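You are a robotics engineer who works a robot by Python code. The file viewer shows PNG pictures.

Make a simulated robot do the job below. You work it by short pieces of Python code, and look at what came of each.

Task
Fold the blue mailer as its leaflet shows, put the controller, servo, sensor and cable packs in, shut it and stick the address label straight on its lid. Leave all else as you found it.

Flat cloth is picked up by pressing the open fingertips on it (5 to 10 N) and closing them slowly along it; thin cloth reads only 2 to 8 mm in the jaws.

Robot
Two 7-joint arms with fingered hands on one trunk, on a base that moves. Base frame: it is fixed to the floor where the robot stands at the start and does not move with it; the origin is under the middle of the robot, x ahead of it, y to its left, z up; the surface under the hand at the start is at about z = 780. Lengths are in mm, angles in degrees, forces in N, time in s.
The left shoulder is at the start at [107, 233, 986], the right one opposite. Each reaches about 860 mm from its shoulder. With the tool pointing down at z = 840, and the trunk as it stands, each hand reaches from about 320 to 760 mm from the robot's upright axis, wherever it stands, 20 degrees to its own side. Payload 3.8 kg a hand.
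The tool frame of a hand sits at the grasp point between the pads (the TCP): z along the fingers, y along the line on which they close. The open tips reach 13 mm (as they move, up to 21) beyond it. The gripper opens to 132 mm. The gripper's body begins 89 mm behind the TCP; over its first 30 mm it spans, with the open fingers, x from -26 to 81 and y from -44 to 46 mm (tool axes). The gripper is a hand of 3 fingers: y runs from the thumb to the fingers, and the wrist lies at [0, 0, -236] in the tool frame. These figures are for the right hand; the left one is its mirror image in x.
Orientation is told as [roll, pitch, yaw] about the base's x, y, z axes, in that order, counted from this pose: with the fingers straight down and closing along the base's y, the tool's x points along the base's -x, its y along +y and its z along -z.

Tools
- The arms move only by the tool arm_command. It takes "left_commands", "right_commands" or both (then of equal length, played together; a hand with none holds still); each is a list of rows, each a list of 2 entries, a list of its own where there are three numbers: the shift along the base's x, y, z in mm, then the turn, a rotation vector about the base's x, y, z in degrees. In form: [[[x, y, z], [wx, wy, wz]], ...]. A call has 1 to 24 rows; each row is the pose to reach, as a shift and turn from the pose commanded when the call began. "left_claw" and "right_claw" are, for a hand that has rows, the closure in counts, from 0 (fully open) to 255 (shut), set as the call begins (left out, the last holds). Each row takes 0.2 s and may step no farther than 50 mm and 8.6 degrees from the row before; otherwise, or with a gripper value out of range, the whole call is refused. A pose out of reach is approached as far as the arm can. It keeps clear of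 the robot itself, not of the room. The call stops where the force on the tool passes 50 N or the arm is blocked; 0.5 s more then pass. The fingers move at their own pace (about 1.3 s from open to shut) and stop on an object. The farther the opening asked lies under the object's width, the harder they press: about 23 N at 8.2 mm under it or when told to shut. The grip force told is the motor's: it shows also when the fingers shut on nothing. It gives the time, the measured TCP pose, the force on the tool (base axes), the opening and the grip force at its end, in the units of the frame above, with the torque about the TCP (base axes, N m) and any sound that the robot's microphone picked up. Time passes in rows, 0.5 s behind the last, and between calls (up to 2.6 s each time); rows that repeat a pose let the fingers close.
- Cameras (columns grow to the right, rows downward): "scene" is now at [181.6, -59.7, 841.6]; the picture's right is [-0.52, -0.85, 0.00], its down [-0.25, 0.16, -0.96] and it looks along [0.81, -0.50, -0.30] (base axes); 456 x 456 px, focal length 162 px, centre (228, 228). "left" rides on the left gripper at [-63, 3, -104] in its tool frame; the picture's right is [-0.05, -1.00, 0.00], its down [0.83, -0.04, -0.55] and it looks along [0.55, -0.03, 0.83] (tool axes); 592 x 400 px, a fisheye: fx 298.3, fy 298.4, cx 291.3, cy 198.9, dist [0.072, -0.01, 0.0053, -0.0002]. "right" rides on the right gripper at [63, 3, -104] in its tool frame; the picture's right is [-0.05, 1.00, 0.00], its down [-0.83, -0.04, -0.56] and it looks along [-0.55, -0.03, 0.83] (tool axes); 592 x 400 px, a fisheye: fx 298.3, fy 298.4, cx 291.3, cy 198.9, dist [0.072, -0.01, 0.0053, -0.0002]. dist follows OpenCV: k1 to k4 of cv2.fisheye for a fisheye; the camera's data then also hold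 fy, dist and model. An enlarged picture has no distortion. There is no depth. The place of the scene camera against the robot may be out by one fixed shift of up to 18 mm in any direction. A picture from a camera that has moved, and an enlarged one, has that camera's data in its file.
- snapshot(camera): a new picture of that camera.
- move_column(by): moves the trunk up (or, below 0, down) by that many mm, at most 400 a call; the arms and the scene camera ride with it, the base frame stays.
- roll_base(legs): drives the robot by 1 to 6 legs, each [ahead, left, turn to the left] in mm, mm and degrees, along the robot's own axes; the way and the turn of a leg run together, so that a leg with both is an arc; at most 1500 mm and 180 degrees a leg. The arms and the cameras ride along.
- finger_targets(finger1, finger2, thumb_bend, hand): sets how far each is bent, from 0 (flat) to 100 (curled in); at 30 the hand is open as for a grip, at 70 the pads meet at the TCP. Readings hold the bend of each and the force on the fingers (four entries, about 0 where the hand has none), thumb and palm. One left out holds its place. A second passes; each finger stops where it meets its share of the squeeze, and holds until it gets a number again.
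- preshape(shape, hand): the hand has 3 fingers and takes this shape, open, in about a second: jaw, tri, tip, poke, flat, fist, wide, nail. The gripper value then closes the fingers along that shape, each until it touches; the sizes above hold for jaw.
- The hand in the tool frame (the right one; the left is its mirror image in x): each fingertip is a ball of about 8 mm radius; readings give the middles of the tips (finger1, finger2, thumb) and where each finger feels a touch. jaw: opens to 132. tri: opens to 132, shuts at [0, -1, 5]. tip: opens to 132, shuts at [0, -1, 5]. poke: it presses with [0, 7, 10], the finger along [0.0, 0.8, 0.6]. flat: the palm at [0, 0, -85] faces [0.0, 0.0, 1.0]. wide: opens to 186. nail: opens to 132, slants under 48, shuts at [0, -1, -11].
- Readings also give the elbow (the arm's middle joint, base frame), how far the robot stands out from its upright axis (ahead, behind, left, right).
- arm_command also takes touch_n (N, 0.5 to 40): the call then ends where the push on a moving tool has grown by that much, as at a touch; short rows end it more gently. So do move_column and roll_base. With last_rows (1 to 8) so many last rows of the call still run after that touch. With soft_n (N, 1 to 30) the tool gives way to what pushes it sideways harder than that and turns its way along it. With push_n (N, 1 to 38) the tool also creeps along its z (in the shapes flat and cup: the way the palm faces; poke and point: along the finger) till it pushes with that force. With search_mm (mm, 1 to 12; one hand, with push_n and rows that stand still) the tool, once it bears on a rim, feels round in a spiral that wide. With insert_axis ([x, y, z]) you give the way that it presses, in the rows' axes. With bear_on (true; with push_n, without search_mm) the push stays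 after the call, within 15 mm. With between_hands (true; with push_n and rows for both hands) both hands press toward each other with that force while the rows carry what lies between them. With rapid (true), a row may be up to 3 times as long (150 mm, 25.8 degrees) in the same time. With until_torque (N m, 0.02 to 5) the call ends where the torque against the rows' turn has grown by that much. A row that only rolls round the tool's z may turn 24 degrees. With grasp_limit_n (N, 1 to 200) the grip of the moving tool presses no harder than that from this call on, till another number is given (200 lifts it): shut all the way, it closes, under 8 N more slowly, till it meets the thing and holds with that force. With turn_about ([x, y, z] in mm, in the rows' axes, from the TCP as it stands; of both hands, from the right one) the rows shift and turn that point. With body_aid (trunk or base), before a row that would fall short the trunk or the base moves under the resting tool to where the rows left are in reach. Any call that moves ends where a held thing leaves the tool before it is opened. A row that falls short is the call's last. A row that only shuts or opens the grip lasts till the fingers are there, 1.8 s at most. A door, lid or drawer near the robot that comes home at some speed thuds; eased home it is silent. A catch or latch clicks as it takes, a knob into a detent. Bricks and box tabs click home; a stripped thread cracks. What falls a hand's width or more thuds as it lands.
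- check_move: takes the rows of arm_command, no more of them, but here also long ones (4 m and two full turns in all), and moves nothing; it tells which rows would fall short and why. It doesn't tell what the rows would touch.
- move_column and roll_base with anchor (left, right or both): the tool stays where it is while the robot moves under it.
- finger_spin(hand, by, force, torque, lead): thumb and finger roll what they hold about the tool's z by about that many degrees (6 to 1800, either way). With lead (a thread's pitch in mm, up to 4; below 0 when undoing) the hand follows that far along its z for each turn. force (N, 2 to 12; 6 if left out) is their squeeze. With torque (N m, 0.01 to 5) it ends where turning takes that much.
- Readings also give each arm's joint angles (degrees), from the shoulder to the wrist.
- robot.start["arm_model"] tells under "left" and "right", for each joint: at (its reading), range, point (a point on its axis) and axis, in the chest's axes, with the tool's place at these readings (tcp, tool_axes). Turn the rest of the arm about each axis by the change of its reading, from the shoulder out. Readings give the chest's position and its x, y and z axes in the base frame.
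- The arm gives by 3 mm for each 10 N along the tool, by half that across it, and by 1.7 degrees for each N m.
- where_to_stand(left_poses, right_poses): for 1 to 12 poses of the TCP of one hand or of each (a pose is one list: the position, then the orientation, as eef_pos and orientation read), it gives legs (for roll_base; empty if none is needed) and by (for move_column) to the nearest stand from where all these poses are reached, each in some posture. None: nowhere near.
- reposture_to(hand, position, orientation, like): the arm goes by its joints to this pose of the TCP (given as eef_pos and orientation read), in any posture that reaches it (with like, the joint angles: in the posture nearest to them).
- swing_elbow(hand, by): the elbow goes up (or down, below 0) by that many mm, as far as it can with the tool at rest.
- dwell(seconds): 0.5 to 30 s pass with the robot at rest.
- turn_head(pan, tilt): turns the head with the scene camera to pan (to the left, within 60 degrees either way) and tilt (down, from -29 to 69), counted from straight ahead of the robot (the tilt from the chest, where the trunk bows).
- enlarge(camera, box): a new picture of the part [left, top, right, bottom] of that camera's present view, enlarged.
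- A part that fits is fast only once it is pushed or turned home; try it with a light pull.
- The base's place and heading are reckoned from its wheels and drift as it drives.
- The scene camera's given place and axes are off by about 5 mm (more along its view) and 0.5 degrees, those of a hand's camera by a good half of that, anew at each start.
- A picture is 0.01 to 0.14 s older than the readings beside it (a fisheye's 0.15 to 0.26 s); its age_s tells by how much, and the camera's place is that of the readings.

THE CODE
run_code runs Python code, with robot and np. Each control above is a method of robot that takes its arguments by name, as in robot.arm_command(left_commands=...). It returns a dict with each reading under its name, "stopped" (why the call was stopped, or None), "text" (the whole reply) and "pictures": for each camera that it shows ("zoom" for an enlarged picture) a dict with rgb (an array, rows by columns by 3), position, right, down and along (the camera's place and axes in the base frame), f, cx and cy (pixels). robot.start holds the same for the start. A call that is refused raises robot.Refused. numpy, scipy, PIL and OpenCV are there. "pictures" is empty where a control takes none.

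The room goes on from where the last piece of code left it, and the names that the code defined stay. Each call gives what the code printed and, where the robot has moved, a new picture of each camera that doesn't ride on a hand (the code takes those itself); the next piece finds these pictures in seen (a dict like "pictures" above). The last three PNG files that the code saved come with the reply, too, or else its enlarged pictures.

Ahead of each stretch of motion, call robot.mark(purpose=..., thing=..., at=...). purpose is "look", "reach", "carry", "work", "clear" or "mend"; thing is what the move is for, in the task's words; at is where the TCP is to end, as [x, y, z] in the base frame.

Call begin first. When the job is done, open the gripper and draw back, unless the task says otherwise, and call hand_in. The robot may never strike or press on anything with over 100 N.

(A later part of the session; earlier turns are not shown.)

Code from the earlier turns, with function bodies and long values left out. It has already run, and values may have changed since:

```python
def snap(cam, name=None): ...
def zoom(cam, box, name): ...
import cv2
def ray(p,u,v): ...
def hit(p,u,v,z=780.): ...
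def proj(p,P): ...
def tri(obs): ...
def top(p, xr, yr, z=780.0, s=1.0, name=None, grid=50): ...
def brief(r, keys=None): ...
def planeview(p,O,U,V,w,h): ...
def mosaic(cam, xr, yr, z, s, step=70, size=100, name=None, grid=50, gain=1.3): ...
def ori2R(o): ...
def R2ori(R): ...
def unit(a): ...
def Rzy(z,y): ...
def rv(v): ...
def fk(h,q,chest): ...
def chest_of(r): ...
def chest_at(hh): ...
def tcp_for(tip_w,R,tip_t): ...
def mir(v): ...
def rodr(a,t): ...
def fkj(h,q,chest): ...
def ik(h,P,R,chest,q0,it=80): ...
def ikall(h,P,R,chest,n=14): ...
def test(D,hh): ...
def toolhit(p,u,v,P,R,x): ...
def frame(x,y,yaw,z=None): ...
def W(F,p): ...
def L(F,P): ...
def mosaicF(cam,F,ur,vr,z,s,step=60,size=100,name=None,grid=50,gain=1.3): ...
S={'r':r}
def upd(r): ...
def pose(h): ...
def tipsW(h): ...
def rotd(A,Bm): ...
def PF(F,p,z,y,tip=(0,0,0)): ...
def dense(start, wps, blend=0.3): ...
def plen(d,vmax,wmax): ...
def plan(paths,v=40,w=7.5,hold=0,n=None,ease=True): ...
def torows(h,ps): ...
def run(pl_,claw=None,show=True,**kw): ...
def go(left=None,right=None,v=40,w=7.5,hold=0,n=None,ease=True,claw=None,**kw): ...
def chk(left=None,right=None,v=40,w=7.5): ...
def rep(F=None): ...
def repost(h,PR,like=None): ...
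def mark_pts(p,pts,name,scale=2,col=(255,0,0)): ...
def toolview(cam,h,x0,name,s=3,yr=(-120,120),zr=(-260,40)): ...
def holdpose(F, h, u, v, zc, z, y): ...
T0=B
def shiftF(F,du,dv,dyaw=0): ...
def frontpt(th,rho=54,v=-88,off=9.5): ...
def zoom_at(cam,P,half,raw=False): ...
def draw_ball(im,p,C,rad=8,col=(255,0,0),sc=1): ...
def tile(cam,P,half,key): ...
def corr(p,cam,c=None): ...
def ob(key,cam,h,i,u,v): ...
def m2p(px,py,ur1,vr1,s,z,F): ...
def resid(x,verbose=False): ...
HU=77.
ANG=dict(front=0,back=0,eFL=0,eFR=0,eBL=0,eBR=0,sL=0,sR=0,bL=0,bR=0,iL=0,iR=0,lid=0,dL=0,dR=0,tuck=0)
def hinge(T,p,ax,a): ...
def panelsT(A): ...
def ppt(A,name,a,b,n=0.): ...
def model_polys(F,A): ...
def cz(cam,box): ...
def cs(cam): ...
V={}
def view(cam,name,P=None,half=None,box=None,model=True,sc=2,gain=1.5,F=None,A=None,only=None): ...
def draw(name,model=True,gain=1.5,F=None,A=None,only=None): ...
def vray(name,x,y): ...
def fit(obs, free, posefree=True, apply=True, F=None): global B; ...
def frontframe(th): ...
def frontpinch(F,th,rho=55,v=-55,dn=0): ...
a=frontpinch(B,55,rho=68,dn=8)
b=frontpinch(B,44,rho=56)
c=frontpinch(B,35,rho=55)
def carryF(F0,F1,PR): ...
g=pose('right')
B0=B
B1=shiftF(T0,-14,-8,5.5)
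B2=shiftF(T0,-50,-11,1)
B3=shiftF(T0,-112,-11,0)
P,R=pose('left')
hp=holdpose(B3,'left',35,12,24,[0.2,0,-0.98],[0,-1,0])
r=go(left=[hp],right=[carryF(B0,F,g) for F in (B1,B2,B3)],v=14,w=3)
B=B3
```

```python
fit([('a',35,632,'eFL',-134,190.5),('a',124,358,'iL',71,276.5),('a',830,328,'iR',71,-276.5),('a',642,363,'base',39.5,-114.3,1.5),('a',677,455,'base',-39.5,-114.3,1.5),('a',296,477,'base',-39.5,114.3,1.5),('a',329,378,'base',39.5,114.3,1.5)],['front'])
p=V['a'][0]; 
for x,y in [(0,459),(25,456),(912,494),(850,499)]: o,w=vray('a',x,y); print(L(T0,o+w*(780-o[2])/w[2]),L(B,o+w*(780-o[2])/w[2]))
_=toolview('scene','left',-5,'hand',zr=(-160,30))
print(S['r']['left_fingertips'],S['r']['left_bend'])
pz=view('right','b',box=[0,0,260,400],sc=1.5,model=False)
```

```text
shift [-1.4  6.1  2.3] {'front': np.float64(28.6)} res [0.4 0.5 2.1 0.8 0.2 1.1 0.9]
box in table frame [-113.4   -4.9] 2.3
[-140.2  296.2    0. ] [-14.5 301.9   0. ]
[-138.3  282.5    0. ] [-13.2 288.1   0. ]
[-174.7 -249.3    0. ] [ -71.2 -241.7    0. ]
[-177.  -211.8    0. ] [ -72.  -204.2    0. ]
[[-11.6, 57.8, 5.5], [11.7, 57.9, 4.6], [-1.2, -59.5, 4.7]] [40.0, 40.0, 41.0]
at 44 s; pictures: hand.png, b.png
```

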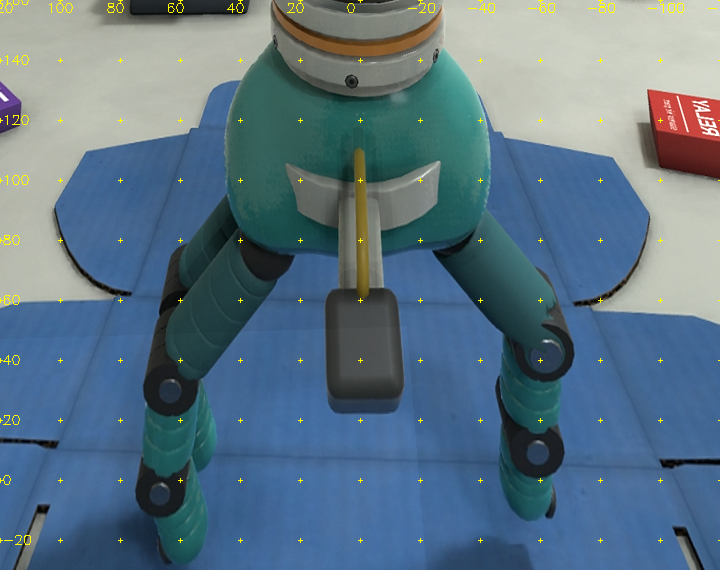

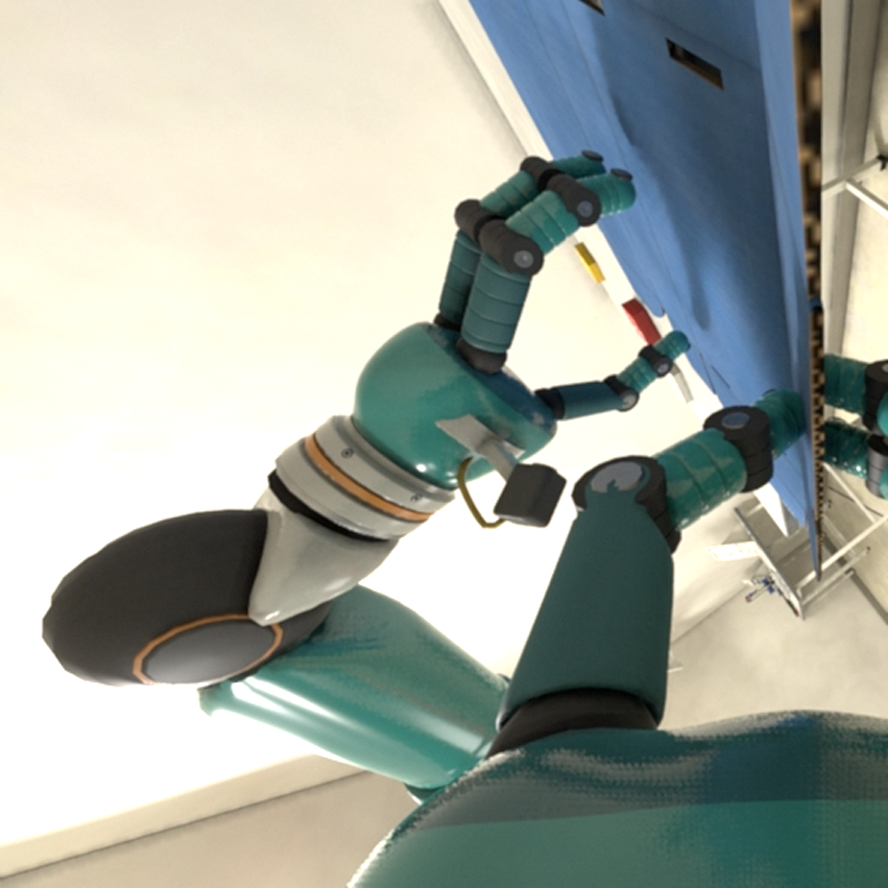

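```python
def tips_for(opening,h='right'):
    y=opening/2+8; s=1 if h=='right' else -1
    return np.array([[12*s,y,5],[-12*s,y,5],[0,-y-1,4.5]],float)
def hand_spheres(h,T):
    s=1 if h=='right' else -1; out=[]
    for nm,t in zip(('f1','f2','th'),np.array(T,float)):
        sg=-1 if nm=='th' else 1; b=np.array([t[0],29*sg,-87.]); d=t-b; Ld=np.linalg.norm(d); e=d/Ld
        al=min(48,(48**2-54**2+Ld**2)/(2*Ld)); pe=np.sqrt(max(48**2-al**2,9)); pr_=np.array([0,e[2],-e[1]])*sg
        J2=b+e*al+pr_*pe; J3=t+(J2-t)*0.42+pr_*2
        out+=[(nm+'tip',t,8),(nm+'d',(t+J3)/2,8),(nm+'J3',J3,9.5),(nm+'m',(J3+J2)/2,9),(nm+'J2',J2,11.5)]+[(nm+'p',J2+(b-J2)*k,11) for k in (.3,.6,.9)]
    for y in (-22,0,22):
        for z in (-106,-120): out.append(('body',np.array([0,y,z]),26))
    for z in (-145,-165,-190): out.append(('flange',np.array([0,0,z]),31))
    out.append(('wrist',np.array([0,0,-236]),40)); out.append(('cam',np.array([67*s,3,-110]),20)); out.append(('cam',np.array([42*s,3,-108]),9))
    for z in (-102,-122,-143): out.append(('block',np.array([-40*s,0,z]),11))
    return out
def sph_world(h,PR,T): 
    sp=hand_spheres(h,T); return [n for n,_,_ in sp], PR[0]+np.array([c for _,c,_ in sp])@PR[1].T, np.array([r for *_,r in sp])
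def dist_poly(C,Pp):
    n=unit(np.cross(Pp[1]-Pp[0],Pp[-1]-Pp[0])); a=Pp; b=np.roll(Pp,-1,0); e=b-a
    D=C[:,None]-a[None]; t=np.clip((D*e).sum(-1)/(e*e).sum(-1),0,1); de=np.linalg.norm(D-t[...,None]*e,axis=-1).min(1)
    e1=unit(Pp[1]-Pp[0]); e2=np.cross(n,e1); poly=np.stack([(Pp-Pp[0])@e1,(Pp-Pp[0])@e2],-1).astype(np.float32)
    ins=np.array([cv2.pointPolygonTest(poly,(float((c-Pp[0])@e1),float((c-Pp[0])@e2)),False)>=0 for c in C])
    return np.where(ins,np.abs((C-Pp[0])@n),de)
def clear(h,PR,T,A=None,F=None,lim=8,other=None,tag=''):
    F=F or B; AA=dict(ANG); AA.update(A or {}); nm,C,rad=sph_world(h,PR,T); out={}
    for k,Pp in model_polys(F,AA).items():
        if k.startswith('slot'): continue
        d=dist_poly(C,Pp)-rad-1.5
        for n_,x in zip(nm,d):
            if x<lim: out[n_+'-'+k]=min(x,out.get(n_+'-'+k,99))
    Cl=L(T0,C); d=np.hypot(np.maximum(-139-Cl[:,0],0),np.maximum(Cl[:,2],0))-rad
    for n_,x in zip(nm,d):
        if x<lim-3: out[n_+'-table']=min(x,out.get(n_+'-table',99))
    if other:
        n2,C2,r2=sph_world(*other); d=np.linalg.norm(C[:,None]-C2[None],axis=-1)-rad[:,None]-r2[None]; i,j=np.unravel_index(d.argmin(),d.shape)
        if d.min()<lim+25: out['HAND '+nm[i]+'-'+n2[j]]=d.min()
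    print(tag,h,{k:int(round(v)) for k,v in sorted(out.items(),key=lambda kv:kv[1])[:9]})
def lean(a): t=np.radians(a); return [np.sin(t),0,-np.cos(t)]
def tiltF(F,a):
    # frame tilted about the table edge, lid up
    Rm=rv(-a*T0[1][:,1]); c=W(T0,[-139,0,0]); return (c+Rm@(F[0]-c),Rm@F[1])
def backstate(th): 
    return {'back':th,'lid':7 if th>30 else th*7/30,'front':33}
def backpush(F,th,rl=24,v=-120,z=None):
    A=dict(ANG); A.update(backstate(th)); R_,t=panelsT(A)['lid']; n=R_[:,2]
    p=ppt(A,'lid',152+rl,v,-9.5)
    f=min(1,max(0,(th-10)/80)); z=z if z is not None else np.array([0.45,0.8,-0.4])*(1-f)+np.array([0.25,0.9,-0.33])*f
    return PF(F,p,z,-n,(0,33,5))
TLh=np.array(S['r']['left_fingertips']); TR50=tips_for(50)
hold40=holdpose(B,'left',16,-8,11,lean(40),[0,-1,0])
for th in (15,45,90,110,123,128):
    clear('right',backpush(B,th),TR50,backstate(th),other=('left',hold40,TLh),tag=th); clear('left',hold40,TLh,backstate(th),tag='   ')
Ft=tiltF(B,14)
lv=holdpose(Ft,'left',-56,-8,11,lean(14),[0,-1,0]); clear('left',lv,TLh,F=Ft,tag='lever')
clear('right',backpush(Ft,0,z=[0.35,0.8,-0.5]),TR50,F=Ft,tag='entry'); print(L(B,backpush(Ft,0,z=[0.35,0.8,-0.5])[0]))
ch=chest_of(S['r']); q=np.array([20,20,0,80,50,-70,140.])
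for th in (15,45,90,123):
    q,e,pts=ik('right',*backpush(B,th),ch,q); print(th,np.round(q),round(e,1),L(B,pts[3]))
print(ik('left',*hold40,ch,S['r']['left_joint angles'])[:2])
```

```text
15 right {'f2J2-eBR': -12, 'f2m-eBR': -4, 'f1J3-dR': -4, 'f2d-dR': -1, 'f1d-dR': -1, 'f2p-eBR': -1, 'f2J3-dR': -1, 'f2tip-dR': 0, 'f1tip-dR': 0}
    left {'f1tip-base': 0, 'thtip-base': 0, 'f1tip-table': 3, 'thtip-table': 3}
45 right {'f1m-dR': -7, 'f1J3-dR': -4, 'f1J2-dR': -3, 'f2J3-dR': -2, 'f2d-dR': -1, 'f1d-dR': -1, 'f2tip-dR': 0, 'f1tip-dR': 0, 'f1tip-lid': 4}
    left {'f1tip-base': 0, 'thtip-base': 0, 'f1tip-table': 3, 'thtip-table': 3}
90 right {'f1p-dR': -3, 'f2tip-dR': 0, 'f1tip-dR': 0, 'f1tip-lid': 2, 'f1d-dR': 3, 'f2d-dR': 3, 'f1J3-dR': 4, 'f2J3-dR': 4, 'f1J2-dR': 5}
    left {'f1tip-base': 0, 'thtip-base': 0, 'f1tip-table': 3, 'thtip-table': 3}
110 right {'f2tip-dR': 0, 'f1tip-dR': 0, 'f1p-dR': 1, 'f1tip-lid': 2, 'f2d-dR': 4, 'f1d-dR': 4, 'f2J3-dR': 7, 'f1J3-dR': 7, 'HAND thtip-f2J2': 32}
    left {'f1tip-base': 0, 'thtip-base': 0, 'f1tip-table': 3, 'thtip-table': 3}
123 right {'f2tip-dR': 0, 'f1tip-dR': 0, 'f1tip-lid': 2, 'f2d-dR': 5, 'f1d-dR': 5, 'f1p-dR': 6}
    left {'block-lid': -10, 'f1tip-base': 0, 'thtip-base': 0, 'wrist-tuck': 1, 'f1tip-table': 3, 'thtip-table': 3}
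128 right {'f2tip-dR': 0, 'f1tip-dR': 0, 'f1tip-lid': 2, 'f1d-dR': 6, 'f2d-dR': 6}
    left {'wrist-tuck': -24, 'flange-tuck': -11, 'flange-lid': -9, 'block-lid': -2, 'body-lid': -1, 'f1tip-base': 0, 'thtip-base': 0, 'f1tip-table': 3, 'thtip-table': 3}
lever left {'thtip-base': 0, 'f1tip-base': 0, 'f2tip-base': 6}
entry right {'f2J2-eBR': -11, 'f2m-eBR': -5, 'f1J3-dR': -3, 'f2p-eBR': -2, 'f1d-dR': -1, 'f2d-dR': -1, 'f2J3-eBR': 0, 'f1tip-dR': 0, 'f2tip-dR': 0}
[ 169.  -108.5   73.4]
15 [ 48.  17.  -3.  51.  82. -62.  83.] 0.0 [-231.4 -298.   175.4]
45 [ 42.  23.  -8.  66.  88. -65.  51.] 0.0 [-257.1 -332.7  164.6]
90 [ 33.  29. -10.  80.  97. -70.   7.] 0.0 [-304.5 -371.1  149.2]
123 [ 24.  30. -10.  88.  97. -68. -25.] 0.0 [-353.6 -384.3  131.8]
(array([ 75.5,  28.5, -90. , 103.5,  25.4, -80. ,  18.8]), np.float64(2.8951627507145897e-13))
at 44 s; pictures: none, as the robot has not moved
```

```python
ANG['front']=33
P,R=pose('right'); back=(P-R[:,2]*50+[0,0,8],R)
l0=holdpose(B,'left',-54,-6,18,lean(14),[0,-1,0]); l1=holdpose(B,'left',-56,-6,11,lean(14),[0,-1,0])
robot.mark(purpose="clear", thing="front wall of the blue mailer", at=back[0].round().tolist())
run({'right':[(P,R),(P,R),(P-R[:,2]*15,R),(P-R[:,2]*35+[0,0,4],R),back],'left':plan({'left':[l0]},n=5)['left']},claw={'right':158},grasp_limit_n=200,show=False)
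ZE=[0.4,0.85,-0.36]
def entry(u,v,z): return PF(B,[u,v,z],ZE,[0,0,-1],(0,33,5))
Rw=[PF(B,[-120,-190,110],[0.6,0.65,-0.45],[0,0,-1],(0,33,5)),entry(60,-235,105),entry(140,-215,60)]
Lw=[l1]+[carryF(B,tiltF(B,a),l1) for a in (5,10,14)]
chk(left=Lw,right=Rw+[entry(150,-205,16),entry(180,-124,14)])
robot.mark(purpose="reach", thing="lid of the blue mailer", at=Rw[-1][0].round().tolist())
r=go(left=Lw,right=Rw,v=35)
view('scene','a',box=[70,160,350,440],F=tiltF(B,14)); view('right','b',sc=1.6,F=tiltF(B,14))
```

```text
16 rows; every row is in reach
left fingertips at the last pose, as now bent (base frame): [[251.0, -300.0, 783.0], [272.0, -296.0, 794.0], [241.0, -182.0, 786.0]]
right fingertips at the last pose, as now bent (base frame): [[511.0, -318.0, 793.0], [488.0, -312.0, 793.0], [506.0, -293.0, 856.0]]
t 48.8 stopped: None
 left tcp [-55.1  -6.5  12.7] z [0.47, -0.04, -0.88] y [-0.01, -1.0, 0.04] F [-0.2  0.3  3.8] open 100.5 ff [2.2, 0.0, 0.0, 0.0, 0.8, 0.0]
      tips [[-63.5, -65.7, 4.2], [-43.2, -64.4, 16.3], [-53.4, 52.8, 5.8]] q [81, 29, -94, 111, 40, -80, 23]
 right tcp [ 139.9 -210.1   93.4] z [0.39, 0.85, -0.36] y [-0.15, -0.32, -0.93] F [-0.4 -0.1 -0.3] open 49.7 ff [0.0, 0.1, 0.0, 0.1, 0.1, 0.0]
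      tips [[146.8, -221.4, 60.4], [125.9, -212.1, 61.2], [146.3, -195.5, 124.5]] q [46, 25, 7, 54, 86, -78, 100]
at 49 s; pictures: scene, a.png, b.png
```

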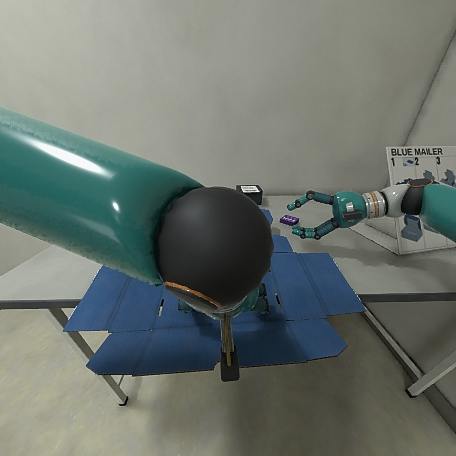

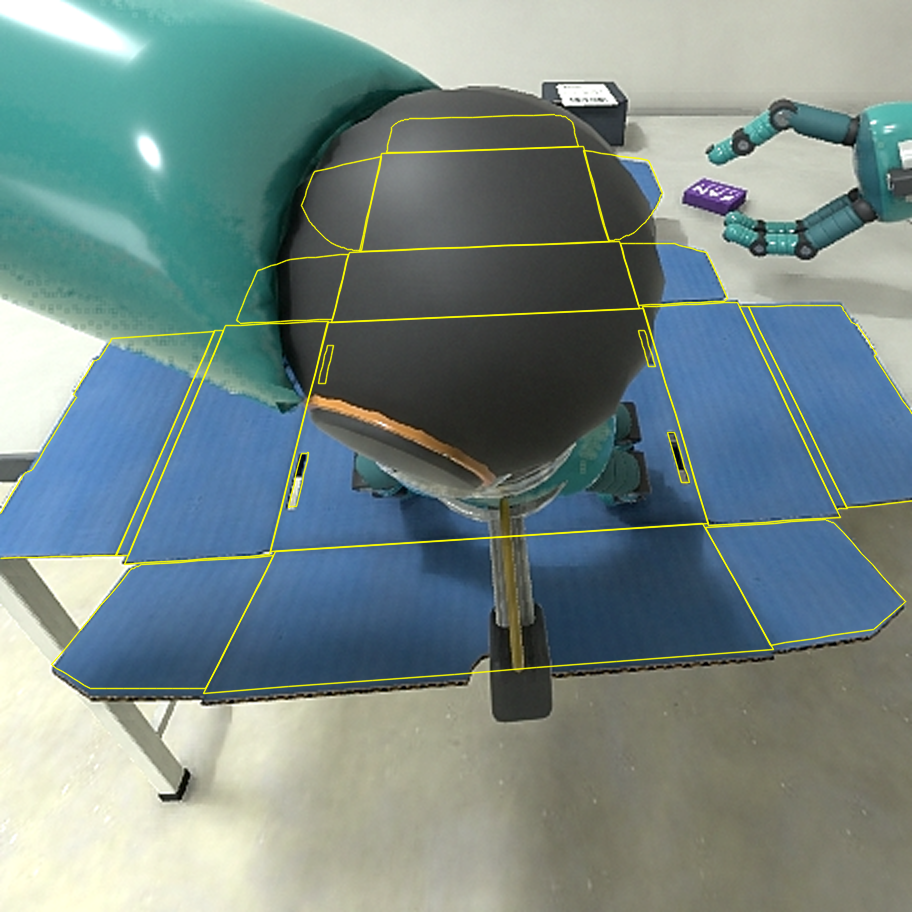

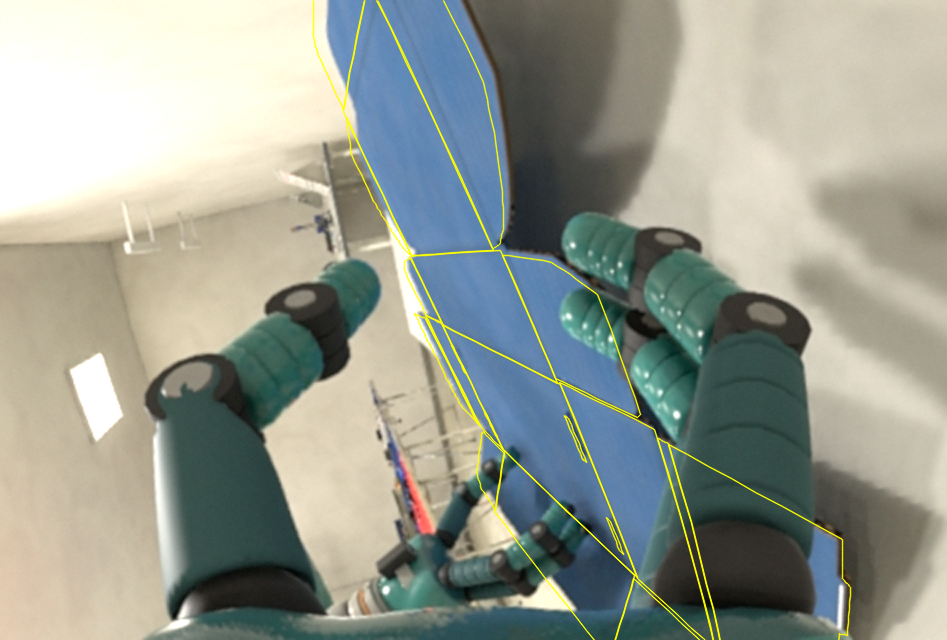

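```python
Rw=[entry(155,-205,20),entry(168,-175,14),entry(182,-124,15)]
go(right=Rw,v=25,show=False)
P,R=pose('left')
h1=holdpose(B,'left',-45,-6,30,lean(30),[0,-1,0]); h2=holdpose(B,'left',14,-8,34,lean(42),[0,-1,0]); h3=holdpose(B,'left',14,-8,15,lean(42),[0,-1,0]); h4=holdpose(B,'left',14,-8,-2,lean(42),[0,-1,0])
clear('left',h3,TLh,backstate(123)); chk(left=[h1,h2,h3])
robot.mark(purpose="reach", thing="base of the blue mailer", at=h3[0].round().tolist())
go(left=[(P+[0,0,12],R),h1,h2,h3],v=20,show=False)
r=go(left=[h4],v=2.5,ease=False,touch_n=22)
view('scene','a',box=[70,160,350,440],A={**ANG,'back':14}); view('right','b',sc=1.6,A={**ANG,'back':14}); view('left','c',sc=1.6,A={**ANG,'back':14})
```

```text
left {'block-lid': -7, 'f1tip-base': 4, 'thtip-base': 4}
4 rows; every row is in reach
left fingertips at the last pose, as now bent (base frame): [[324.0, -288.0, 794.0], [342.0, -284.0, 810.0], [311.0, -172.0, 795.0]]
t 54.5 stopped: stopped in row 8 (left hand): the force on the tool changed by as much as was asked; the commanded pose now lies on the row's line, as far along as the tool got
 left tcp [ 16.5 -10.3  22.4] z [0.67, -0.04, -0.74] y [0.0, -1.0, 0.06] F [-1.4  0.3  5.5] open 101.2 ff [0.9, 0.1, 0.1, 0.0, 4.4, 0.1]
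      tips [[10.6, -71.0, 14.2], [28.4, -67.8, 30.2], [19.6, 47.8, 15.4]] q [81, 28, -96, 104, 25, -80, 26]
 right tcp [ 184.9 -117.9   47.9] z [0.39, 0.84, -0.37] y [-0.14, -0.34, -0.93] F [-1.1  0.5  3.2] open 49.1 ff [1.3, 5.6, 0.0, 0.0, 0.1, 0.1]
      tips [[193.6, -129.8, 15.6], [171.5, -120.1, 14.7], [191.1, -102.7, 78.8]] q [58, 16, 5, 31, 83, -68, 87]
at 55 s; pictures: scene, a.png, b.png, c.png
```

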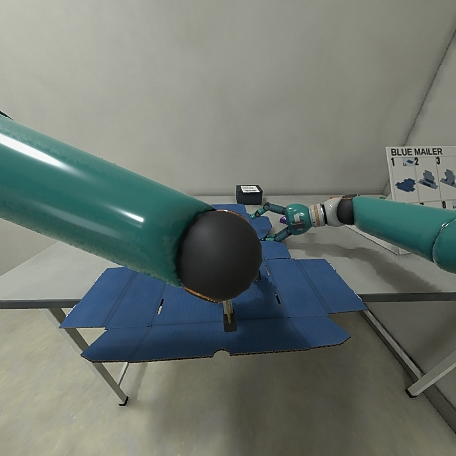

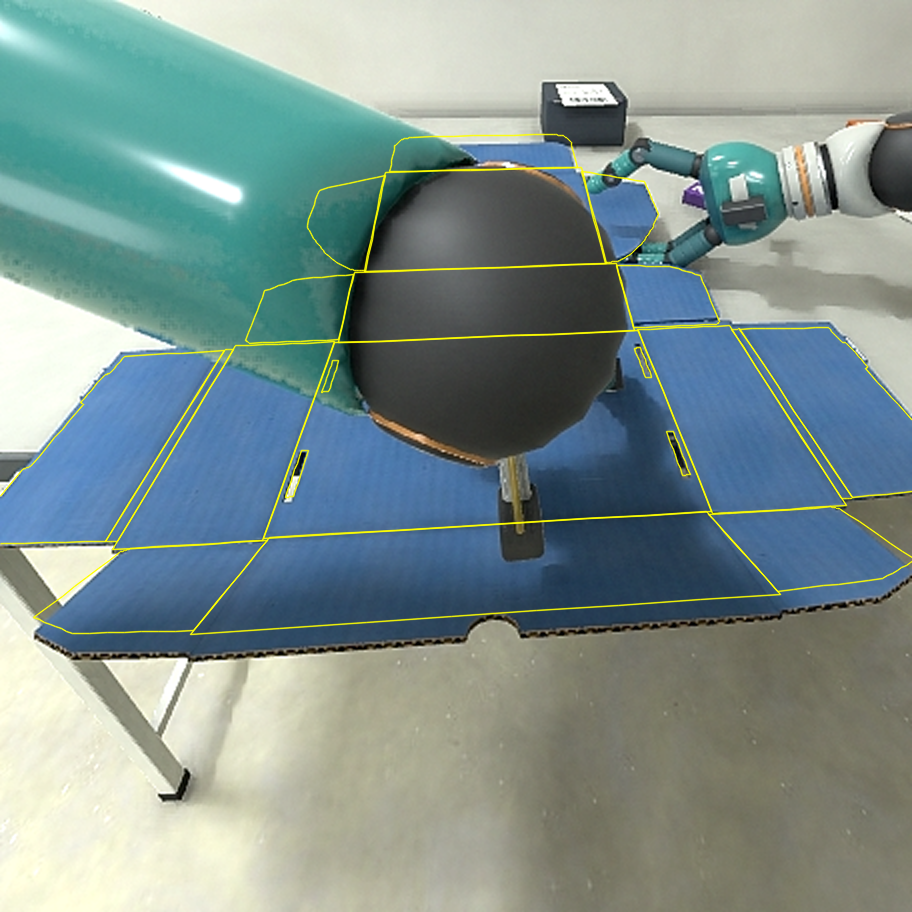

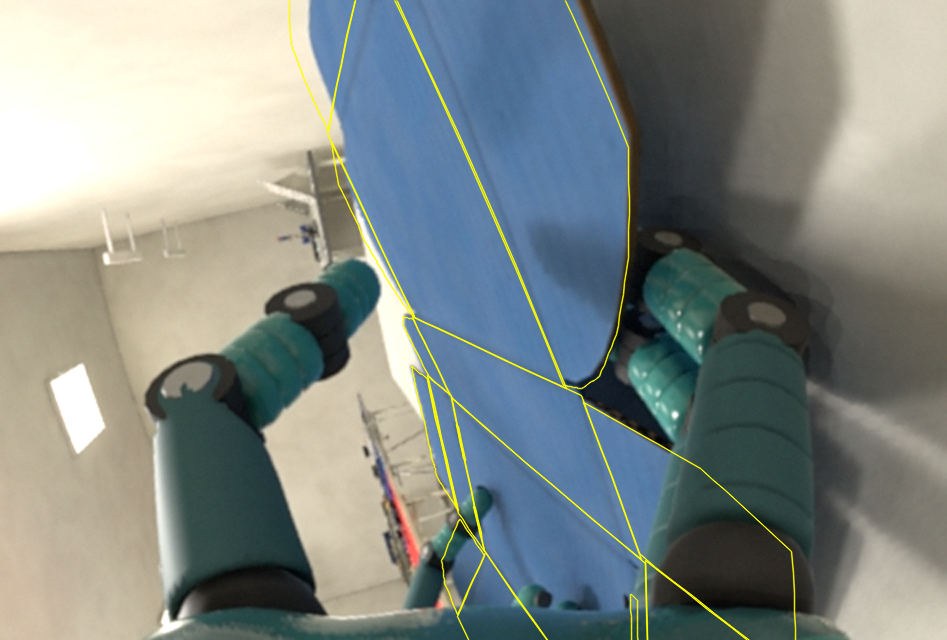

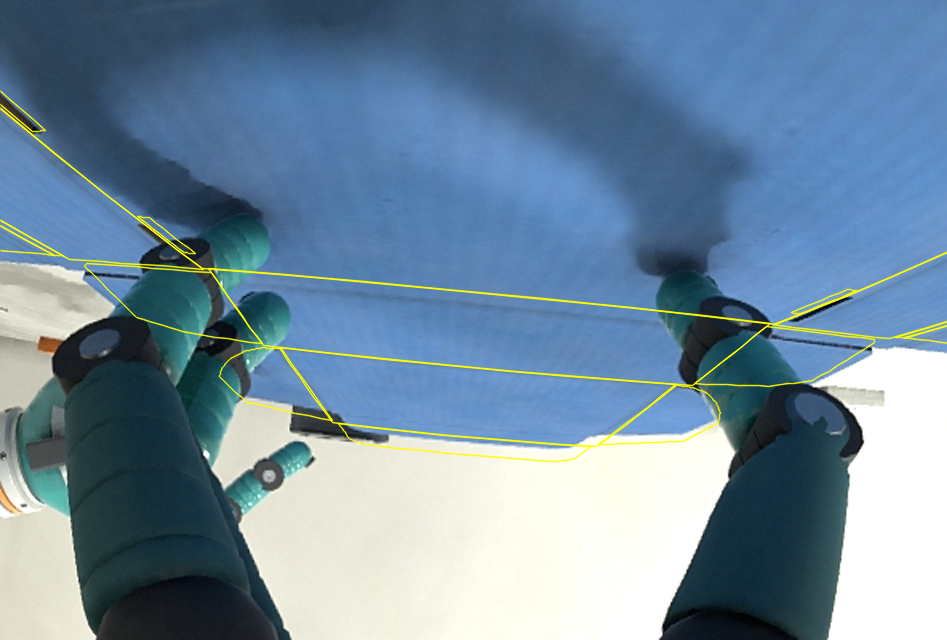

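```python
ANG['front']=30
P,R=pose('left'); Rl=rv(B[1][:,0]*0.8)@R
def backpush(F,th,rl=26,v=-120,z=None):
    A=dict(ANG); A.update(backstate(th)); R_,t=panelsT(A)['lid']; n=R_[:,2]
    p=ppt(A,'lid',152+rl,v,-9.5)
    f=min(1,max(0,(th-15)/60)); z=z if z is not None else np.array([0.42,0.83,-0.37])*(1-f)+np.array([0.22,0.92,-0.3])*f
    return PF(F,p,z,-n,(0,33,5))
robot.mark(purpose="work", thing="back wall of the blue mailer", at=backpush(B,123)[0].round().tolist())
r=go(left=[(P+[0,0,-11],Rl)],right=[backpush(B,17)],n=5,hold=1)
```

```text
t 56.5 stopped: None
 left tcp [ 17.3 -11.2  19.3] z [0.67, -0.04, -0.74] y [0.0, -1.0, 0.06] F [-2.8  2.3 26.5] open 100.0 ff [15.4, 0.0, 0.0, 0.1, 11.4, 0.0]
      tips [[11.5, -70.4, 11.0], [29.3, -68.7, 27.2], [19.3, 49.2, 12.5]] q [80, 27, -96, 103, 25, -80, 26]
 right tcp [ 170.5 -110.    52.3] z [0.42, 0.83, -0.37] y [0.18, -0.47, -0.86] F [ 3.1 -1.5 -2.2] open 49.7 ff [1.8, 2.3, 0.1, 0.1, 0.0, 0.0]
      tips [[188.7, -124.7, 25.0], [167.4, -117.0, 17.9], [165.5, -90.4, 80.7]] q [50, 15, 3, 47, 81, -67, 75]
at 56 s; pictures: scene
```

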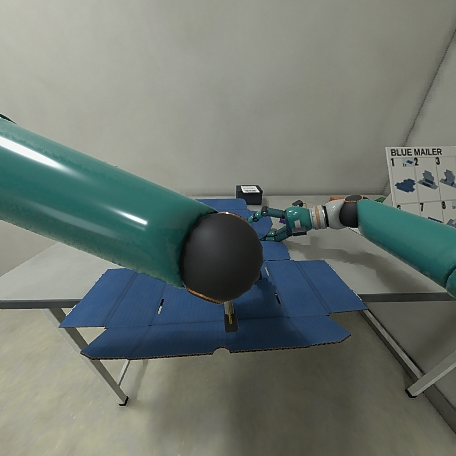

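```python
r=go(right=[backpush(B,t) for t in range(25,106,10)],v=18)
ANG.update(backstate(105)); ANG['front']=30
view('scene','a',box=[60,60,400,400]); view('right','b',sc=1.6); view('left','c',sc=1.6)
```

```text
t 60.0 stopped: None
 left tcp [ 17.1 -11.5  19.7] z [0.67, -0.04, -0.74] y [0.0, -1.0, 0.06] F [-2.5  1.2 25. ] open 99.4 ff [13.7, 0.0, 0.0, 0.0, 12.1, 0.0]
      tips [[11.3, -70.8, 11.3], [29.1, -69.0, 27.5], [19.4, 46.1, 13.4]] q [80, 27, -96, 103, 25, -80, 26]
 right tcp [  25.  -120.3   90.7] z [0.22, 0.93, -0.3] y [0.91, -0.08, 0.4] F [ 1.6 -0.5  0.4] open 49.5 ff [1.6, 0.0, 0.0, 0.0, 0.0, 0.0]
      tips [[52.6, -114.4, 113.0], [60.1, -122.9, 91.7], [-5.6, -113.9, 75.2]] q [30, 20, 2, 82, 89, -81, -8]
at 60 s; pictures: scene, a.png, b.png, c.png
```

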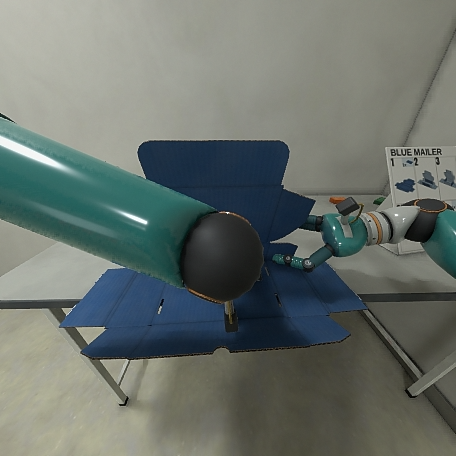

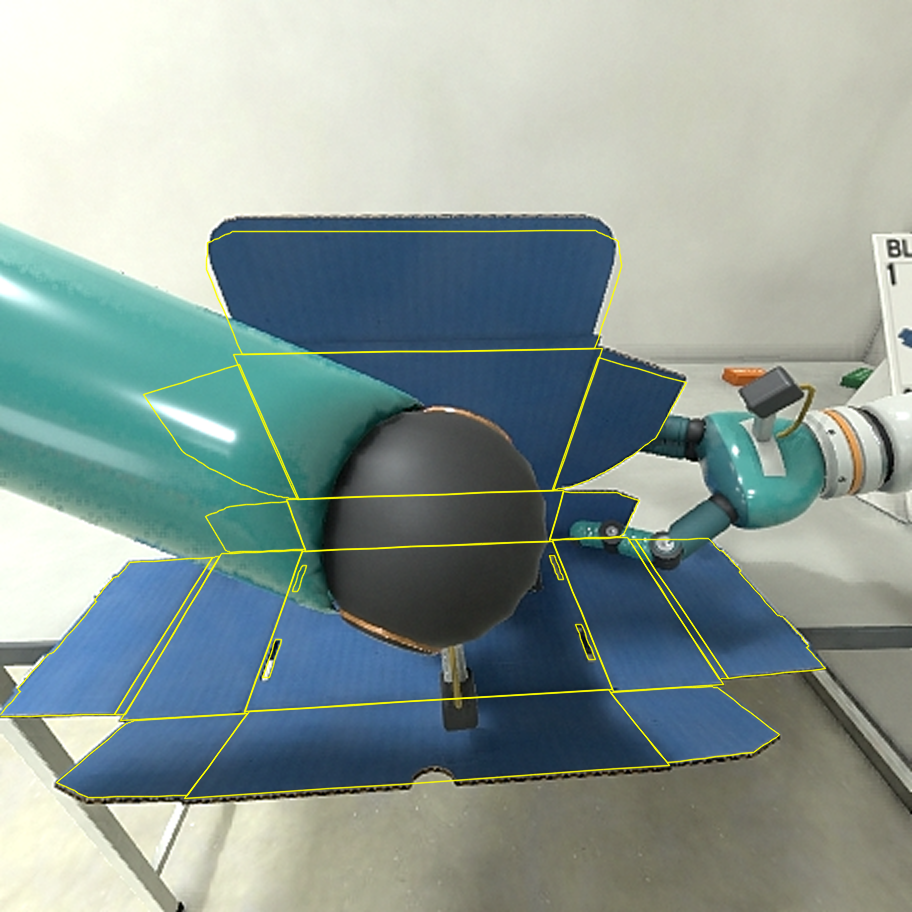

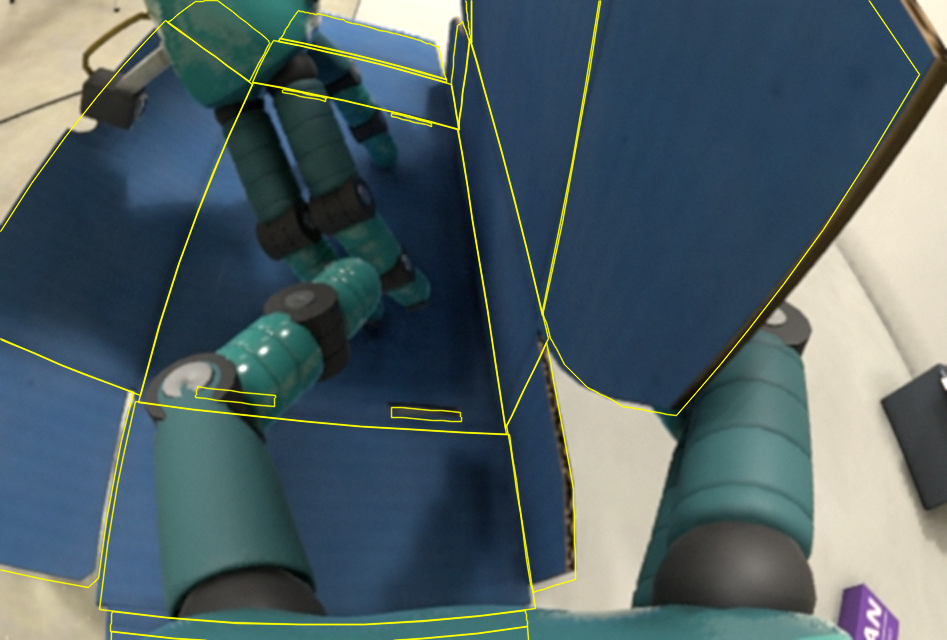

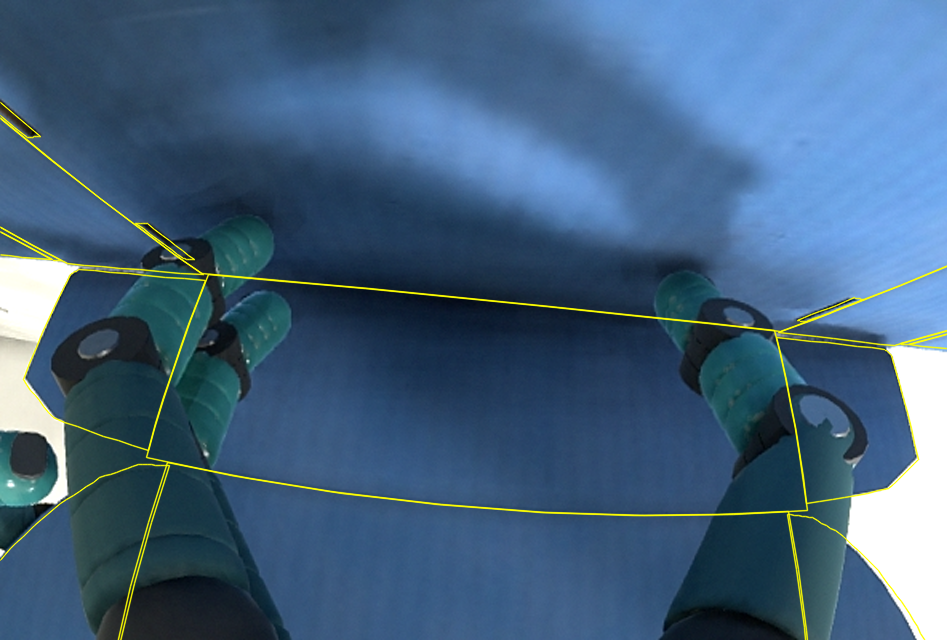

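```python
def backstate(th): return {'back':th,'lid':4.5}
go(right=[backpush(B,110),backpush(B,115)],v=12,hold=2)
ANG.update(backstate(115)); view('right','c',sc=1.6)
r=go(right=[backpush(B,t) for t in (105,95,80)],v=22)
ANG.update(back=90,lid=0)
view('scene','a',box=[60,60,400,400]); view('right','b',sc=1.6)
```

```text
t 61.3 stopped: None
 left tcp [ 17.9 -13.2  21. ] z [0.67, -0.05, -0.74] y [-0.0, -1.0, 0.06] F [-2.4  1.3 25.1] open 100.1 ff [15.4, 0.1, 0.1, 0.1, 9.8, 0.0]
      tips [[12.9, -71.7, 12.2], [29.6, -70.7, 29.1], [20.0, 45.1, 14.4]] q [80, 27, -96, 104, 25, -79, 26]
 right tcp [  11.5 -124.2   81.4] z [0.22, 0.93, -0.3] y [0.86, -0.04, 0.51] F [2.1 1.1 0.5] open 49.4 ff [1.6, 0.0, 0.0, 0.0, 0.0, 0.0]
      tips [[36.1, -116.7, 106.5], [46.3, -125.5, 86.4], [-17.4, -119.2, 62.4]] q [27, 20, 2, 85, 89, -80, -16]
t 63.7 stopped: None
 left tcp [ 15.8 -13.3  20.1] z [0.68, -0.05, -0.74] y [0.0, -1.0, 0.06] F [-2.4 -2.1 25.2] open 99.2 ff [13.4, 0.0, 0.1, 0.0, 11.8, 0.0]
      tips [[10.6, -71.1, 11.9], [27.6, -70.8, 28.3], [19.0, 44.5, 11.8]] q [80, 27, -96, 103, 25, -80, 26]
 right tcp [  69.6 -117.3  104.1] z [0.23, 0.93, -0.3] y [0.97, -0.24, -0.02] F [ 0.4 -1.3 -0.1] open 49.5 ff [0.2, 0.0, 0.0, 0.1, 0.0, 0.0]
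      tips [[104.3, -117.5, 113.5], [101.3, -124.0, 90.3], [36.8, -105.4, 103.1]] q [38, 20, 2, 72, 89, -80, 16]
at 64 s; pictures: scene, c.png, a.png, b.png
```

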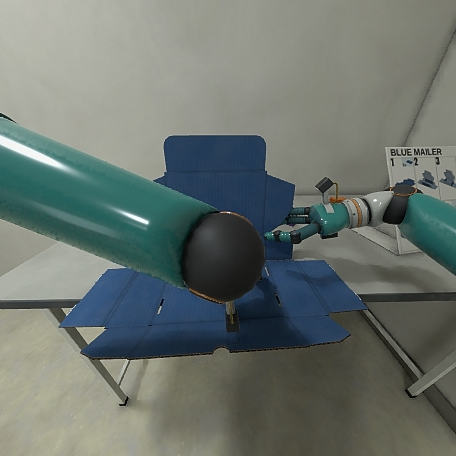

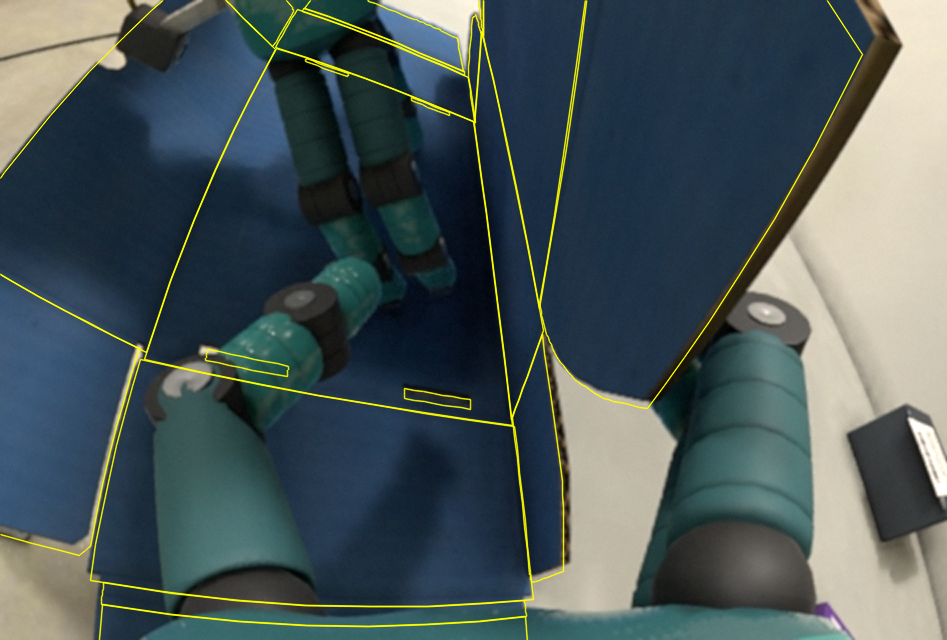

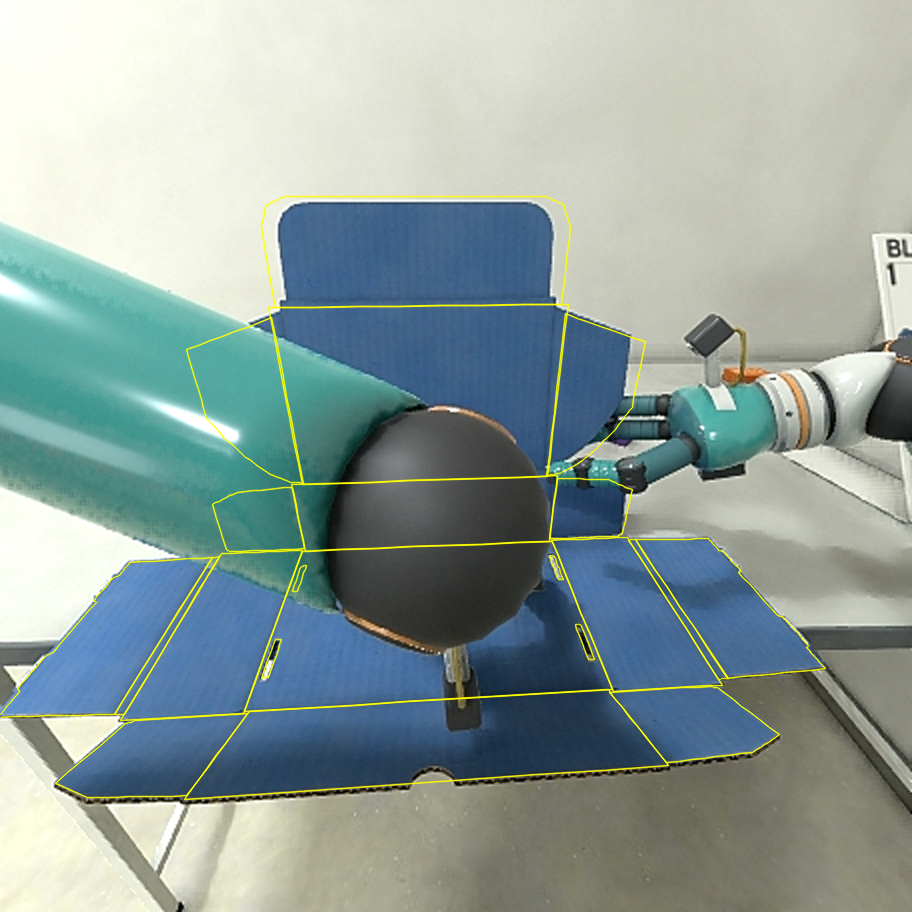

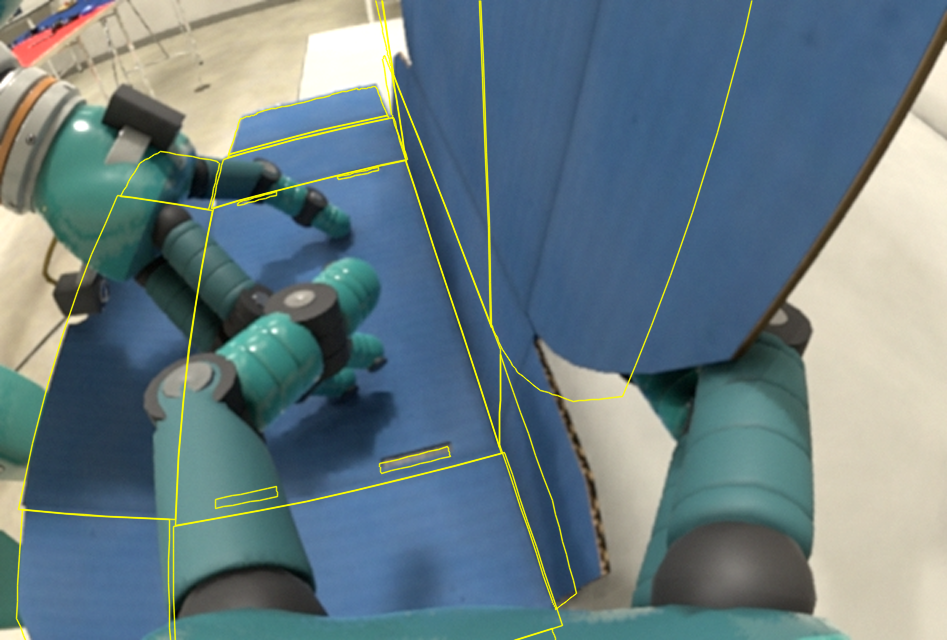

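```python
fit([('b',538,338,'back',152,-118),('b',603,573,'eBR',134,-190.5),('b',397,54,'eBL',134,190.5),('a',554,298,'lid',301,-109),('a',281,299,'lid',301,109),('a',630,335,'dR',272,-174),('b',737,357,'dR',217,-174)],['back','lid'],posefree=False)
fit([('c',541,326,'back',152,-118),('c',567,565,'eBR',134,-190.5),('c',886,40,'dR',272,-174)],['back','lid'],posefree=False,apply=False)
```

```text
shift [0. 0. 0.] {'back': np.float64(79.8), 'lid': np.float64(2.6)} res [1.1 2.9 3.9 2.  3.1 0.9 1. ]
box in table frame [-113.4   -4.9] 2.3
shift [0. 0. 0.] {'back': np.float64(114.9), 'lid': np.float64(3.8)} res [1.6 1.9 1.4]
at 64 s; pictures: none, as the robot has not moved
```

```python
def rotabout(PR,c,ax,a): Rm=rv(unit(ax)*a); return (c+Rm@(PR[0]-c),Rm@PR[1])
t=tipsW('left'); hl=rotabout(pose('left'),t[2],t[2]-t[0],-4.5); print((B[1].T@hl[1])[:,2])
def backstate(th): return {'back':th,'lid':3.5}
clear('left',hl,np.array(S['r']['left_fingertips']),backstate(128)); clear('right',backpush(B,128),TR50,backstate(128),other=('left',hl,TLh))
r=go(left=[hl],right=[backpush(B,t) for t in (95,105,115,122,128)],v=16,hold=3)
ANG.update(backstate(128)); view('right','c',sc=1.6)
r=go(right=[backpush(B,t) for t in (115,105,95,79)],v=24)
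ANG.update(back=90,lid=2)
view('scene','a',box=[60,60,400,400]); view('right','b',sc=1.6)
```

```text
[ 0.7 -0.  -0.7]
 left {'block-lid': -4, 'cam-front': 0, 'thtip-base': 1, 'f1tip-base': 1, 'thtip-table': 4, 'f1tip-table': 4}
 right {'f1tip-dR': 0, 'f2tip-dR': 0, 'f1tip-lid': 2, 'f2d-dR': 6, 'f1d-dR': 6}
t 66.2 stopped: None
 left tcp [ 15.8 -12.1  19.8] z [0.73, -0.05, -0.68] y [-0.01, -1.0, 0.07] F [-1.8 -2.2 24.2] open 99.0 ff [13.3, 0.0, 0.0, 0.1, 10.2, 0.1]
      tips [[11.1, -69.9, 11.5], [26.8, -69.6, 29.1], [18.9, 46.0, 13.3]] q [79, 26, -98, 104, 19, -82, 28]
 right tcp [  -5.5 -124.7   65.7] z [0.22, 0.93, -0.31] y [0.76, 0.03, 0.65] F [5.1 1.1 2.5] open 50.3 ff [3.7, 0.8, 0.1, 0.1, 0.0, 0.1]
      tips [[14.5, -114.9, 94.1], [27.9, -123.6, 76.8], [-30.7, -122.5, 41.7]] q [24, 20, 2, 86, 89, -80, -28]
t 68.3 stopped: None
 left tcp [ 15.6 -12.2  19.9] z [0.73, -0.05, -0.68] y [-0.01, -1.0, 0.07] F [-0.3 -3.1 23.5] open 99.4 ff [12.3, 0.0, 0.0, 0.0, 11.3, 0.0]
      tips [[10.9, -70.0, 11.6], [26.7, -69.6, 29.2], [18.8, 45.9, 13.4]] q [79, 26, -98, 104, 19, -82, 28]
 right tcp [  70.8 -115.5  100.5] z [0.22, 0.93, -0.3] y [0.97, -0.25, -0.05] F [-0.8 -0.1  0.5] open 48.8 ff [0.1, 0.0, 0.1, 0.0, 0.0, 0.1]
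      tips [[105.7, -114.9, 109.3], [101.9, -122.3, 85.5], [38.1, -103.4, 100.8]] q [38, 20, 1, 71, 89, -80, 18]
at 68 s; pictures: scene, c.png, a.png, b.png
```

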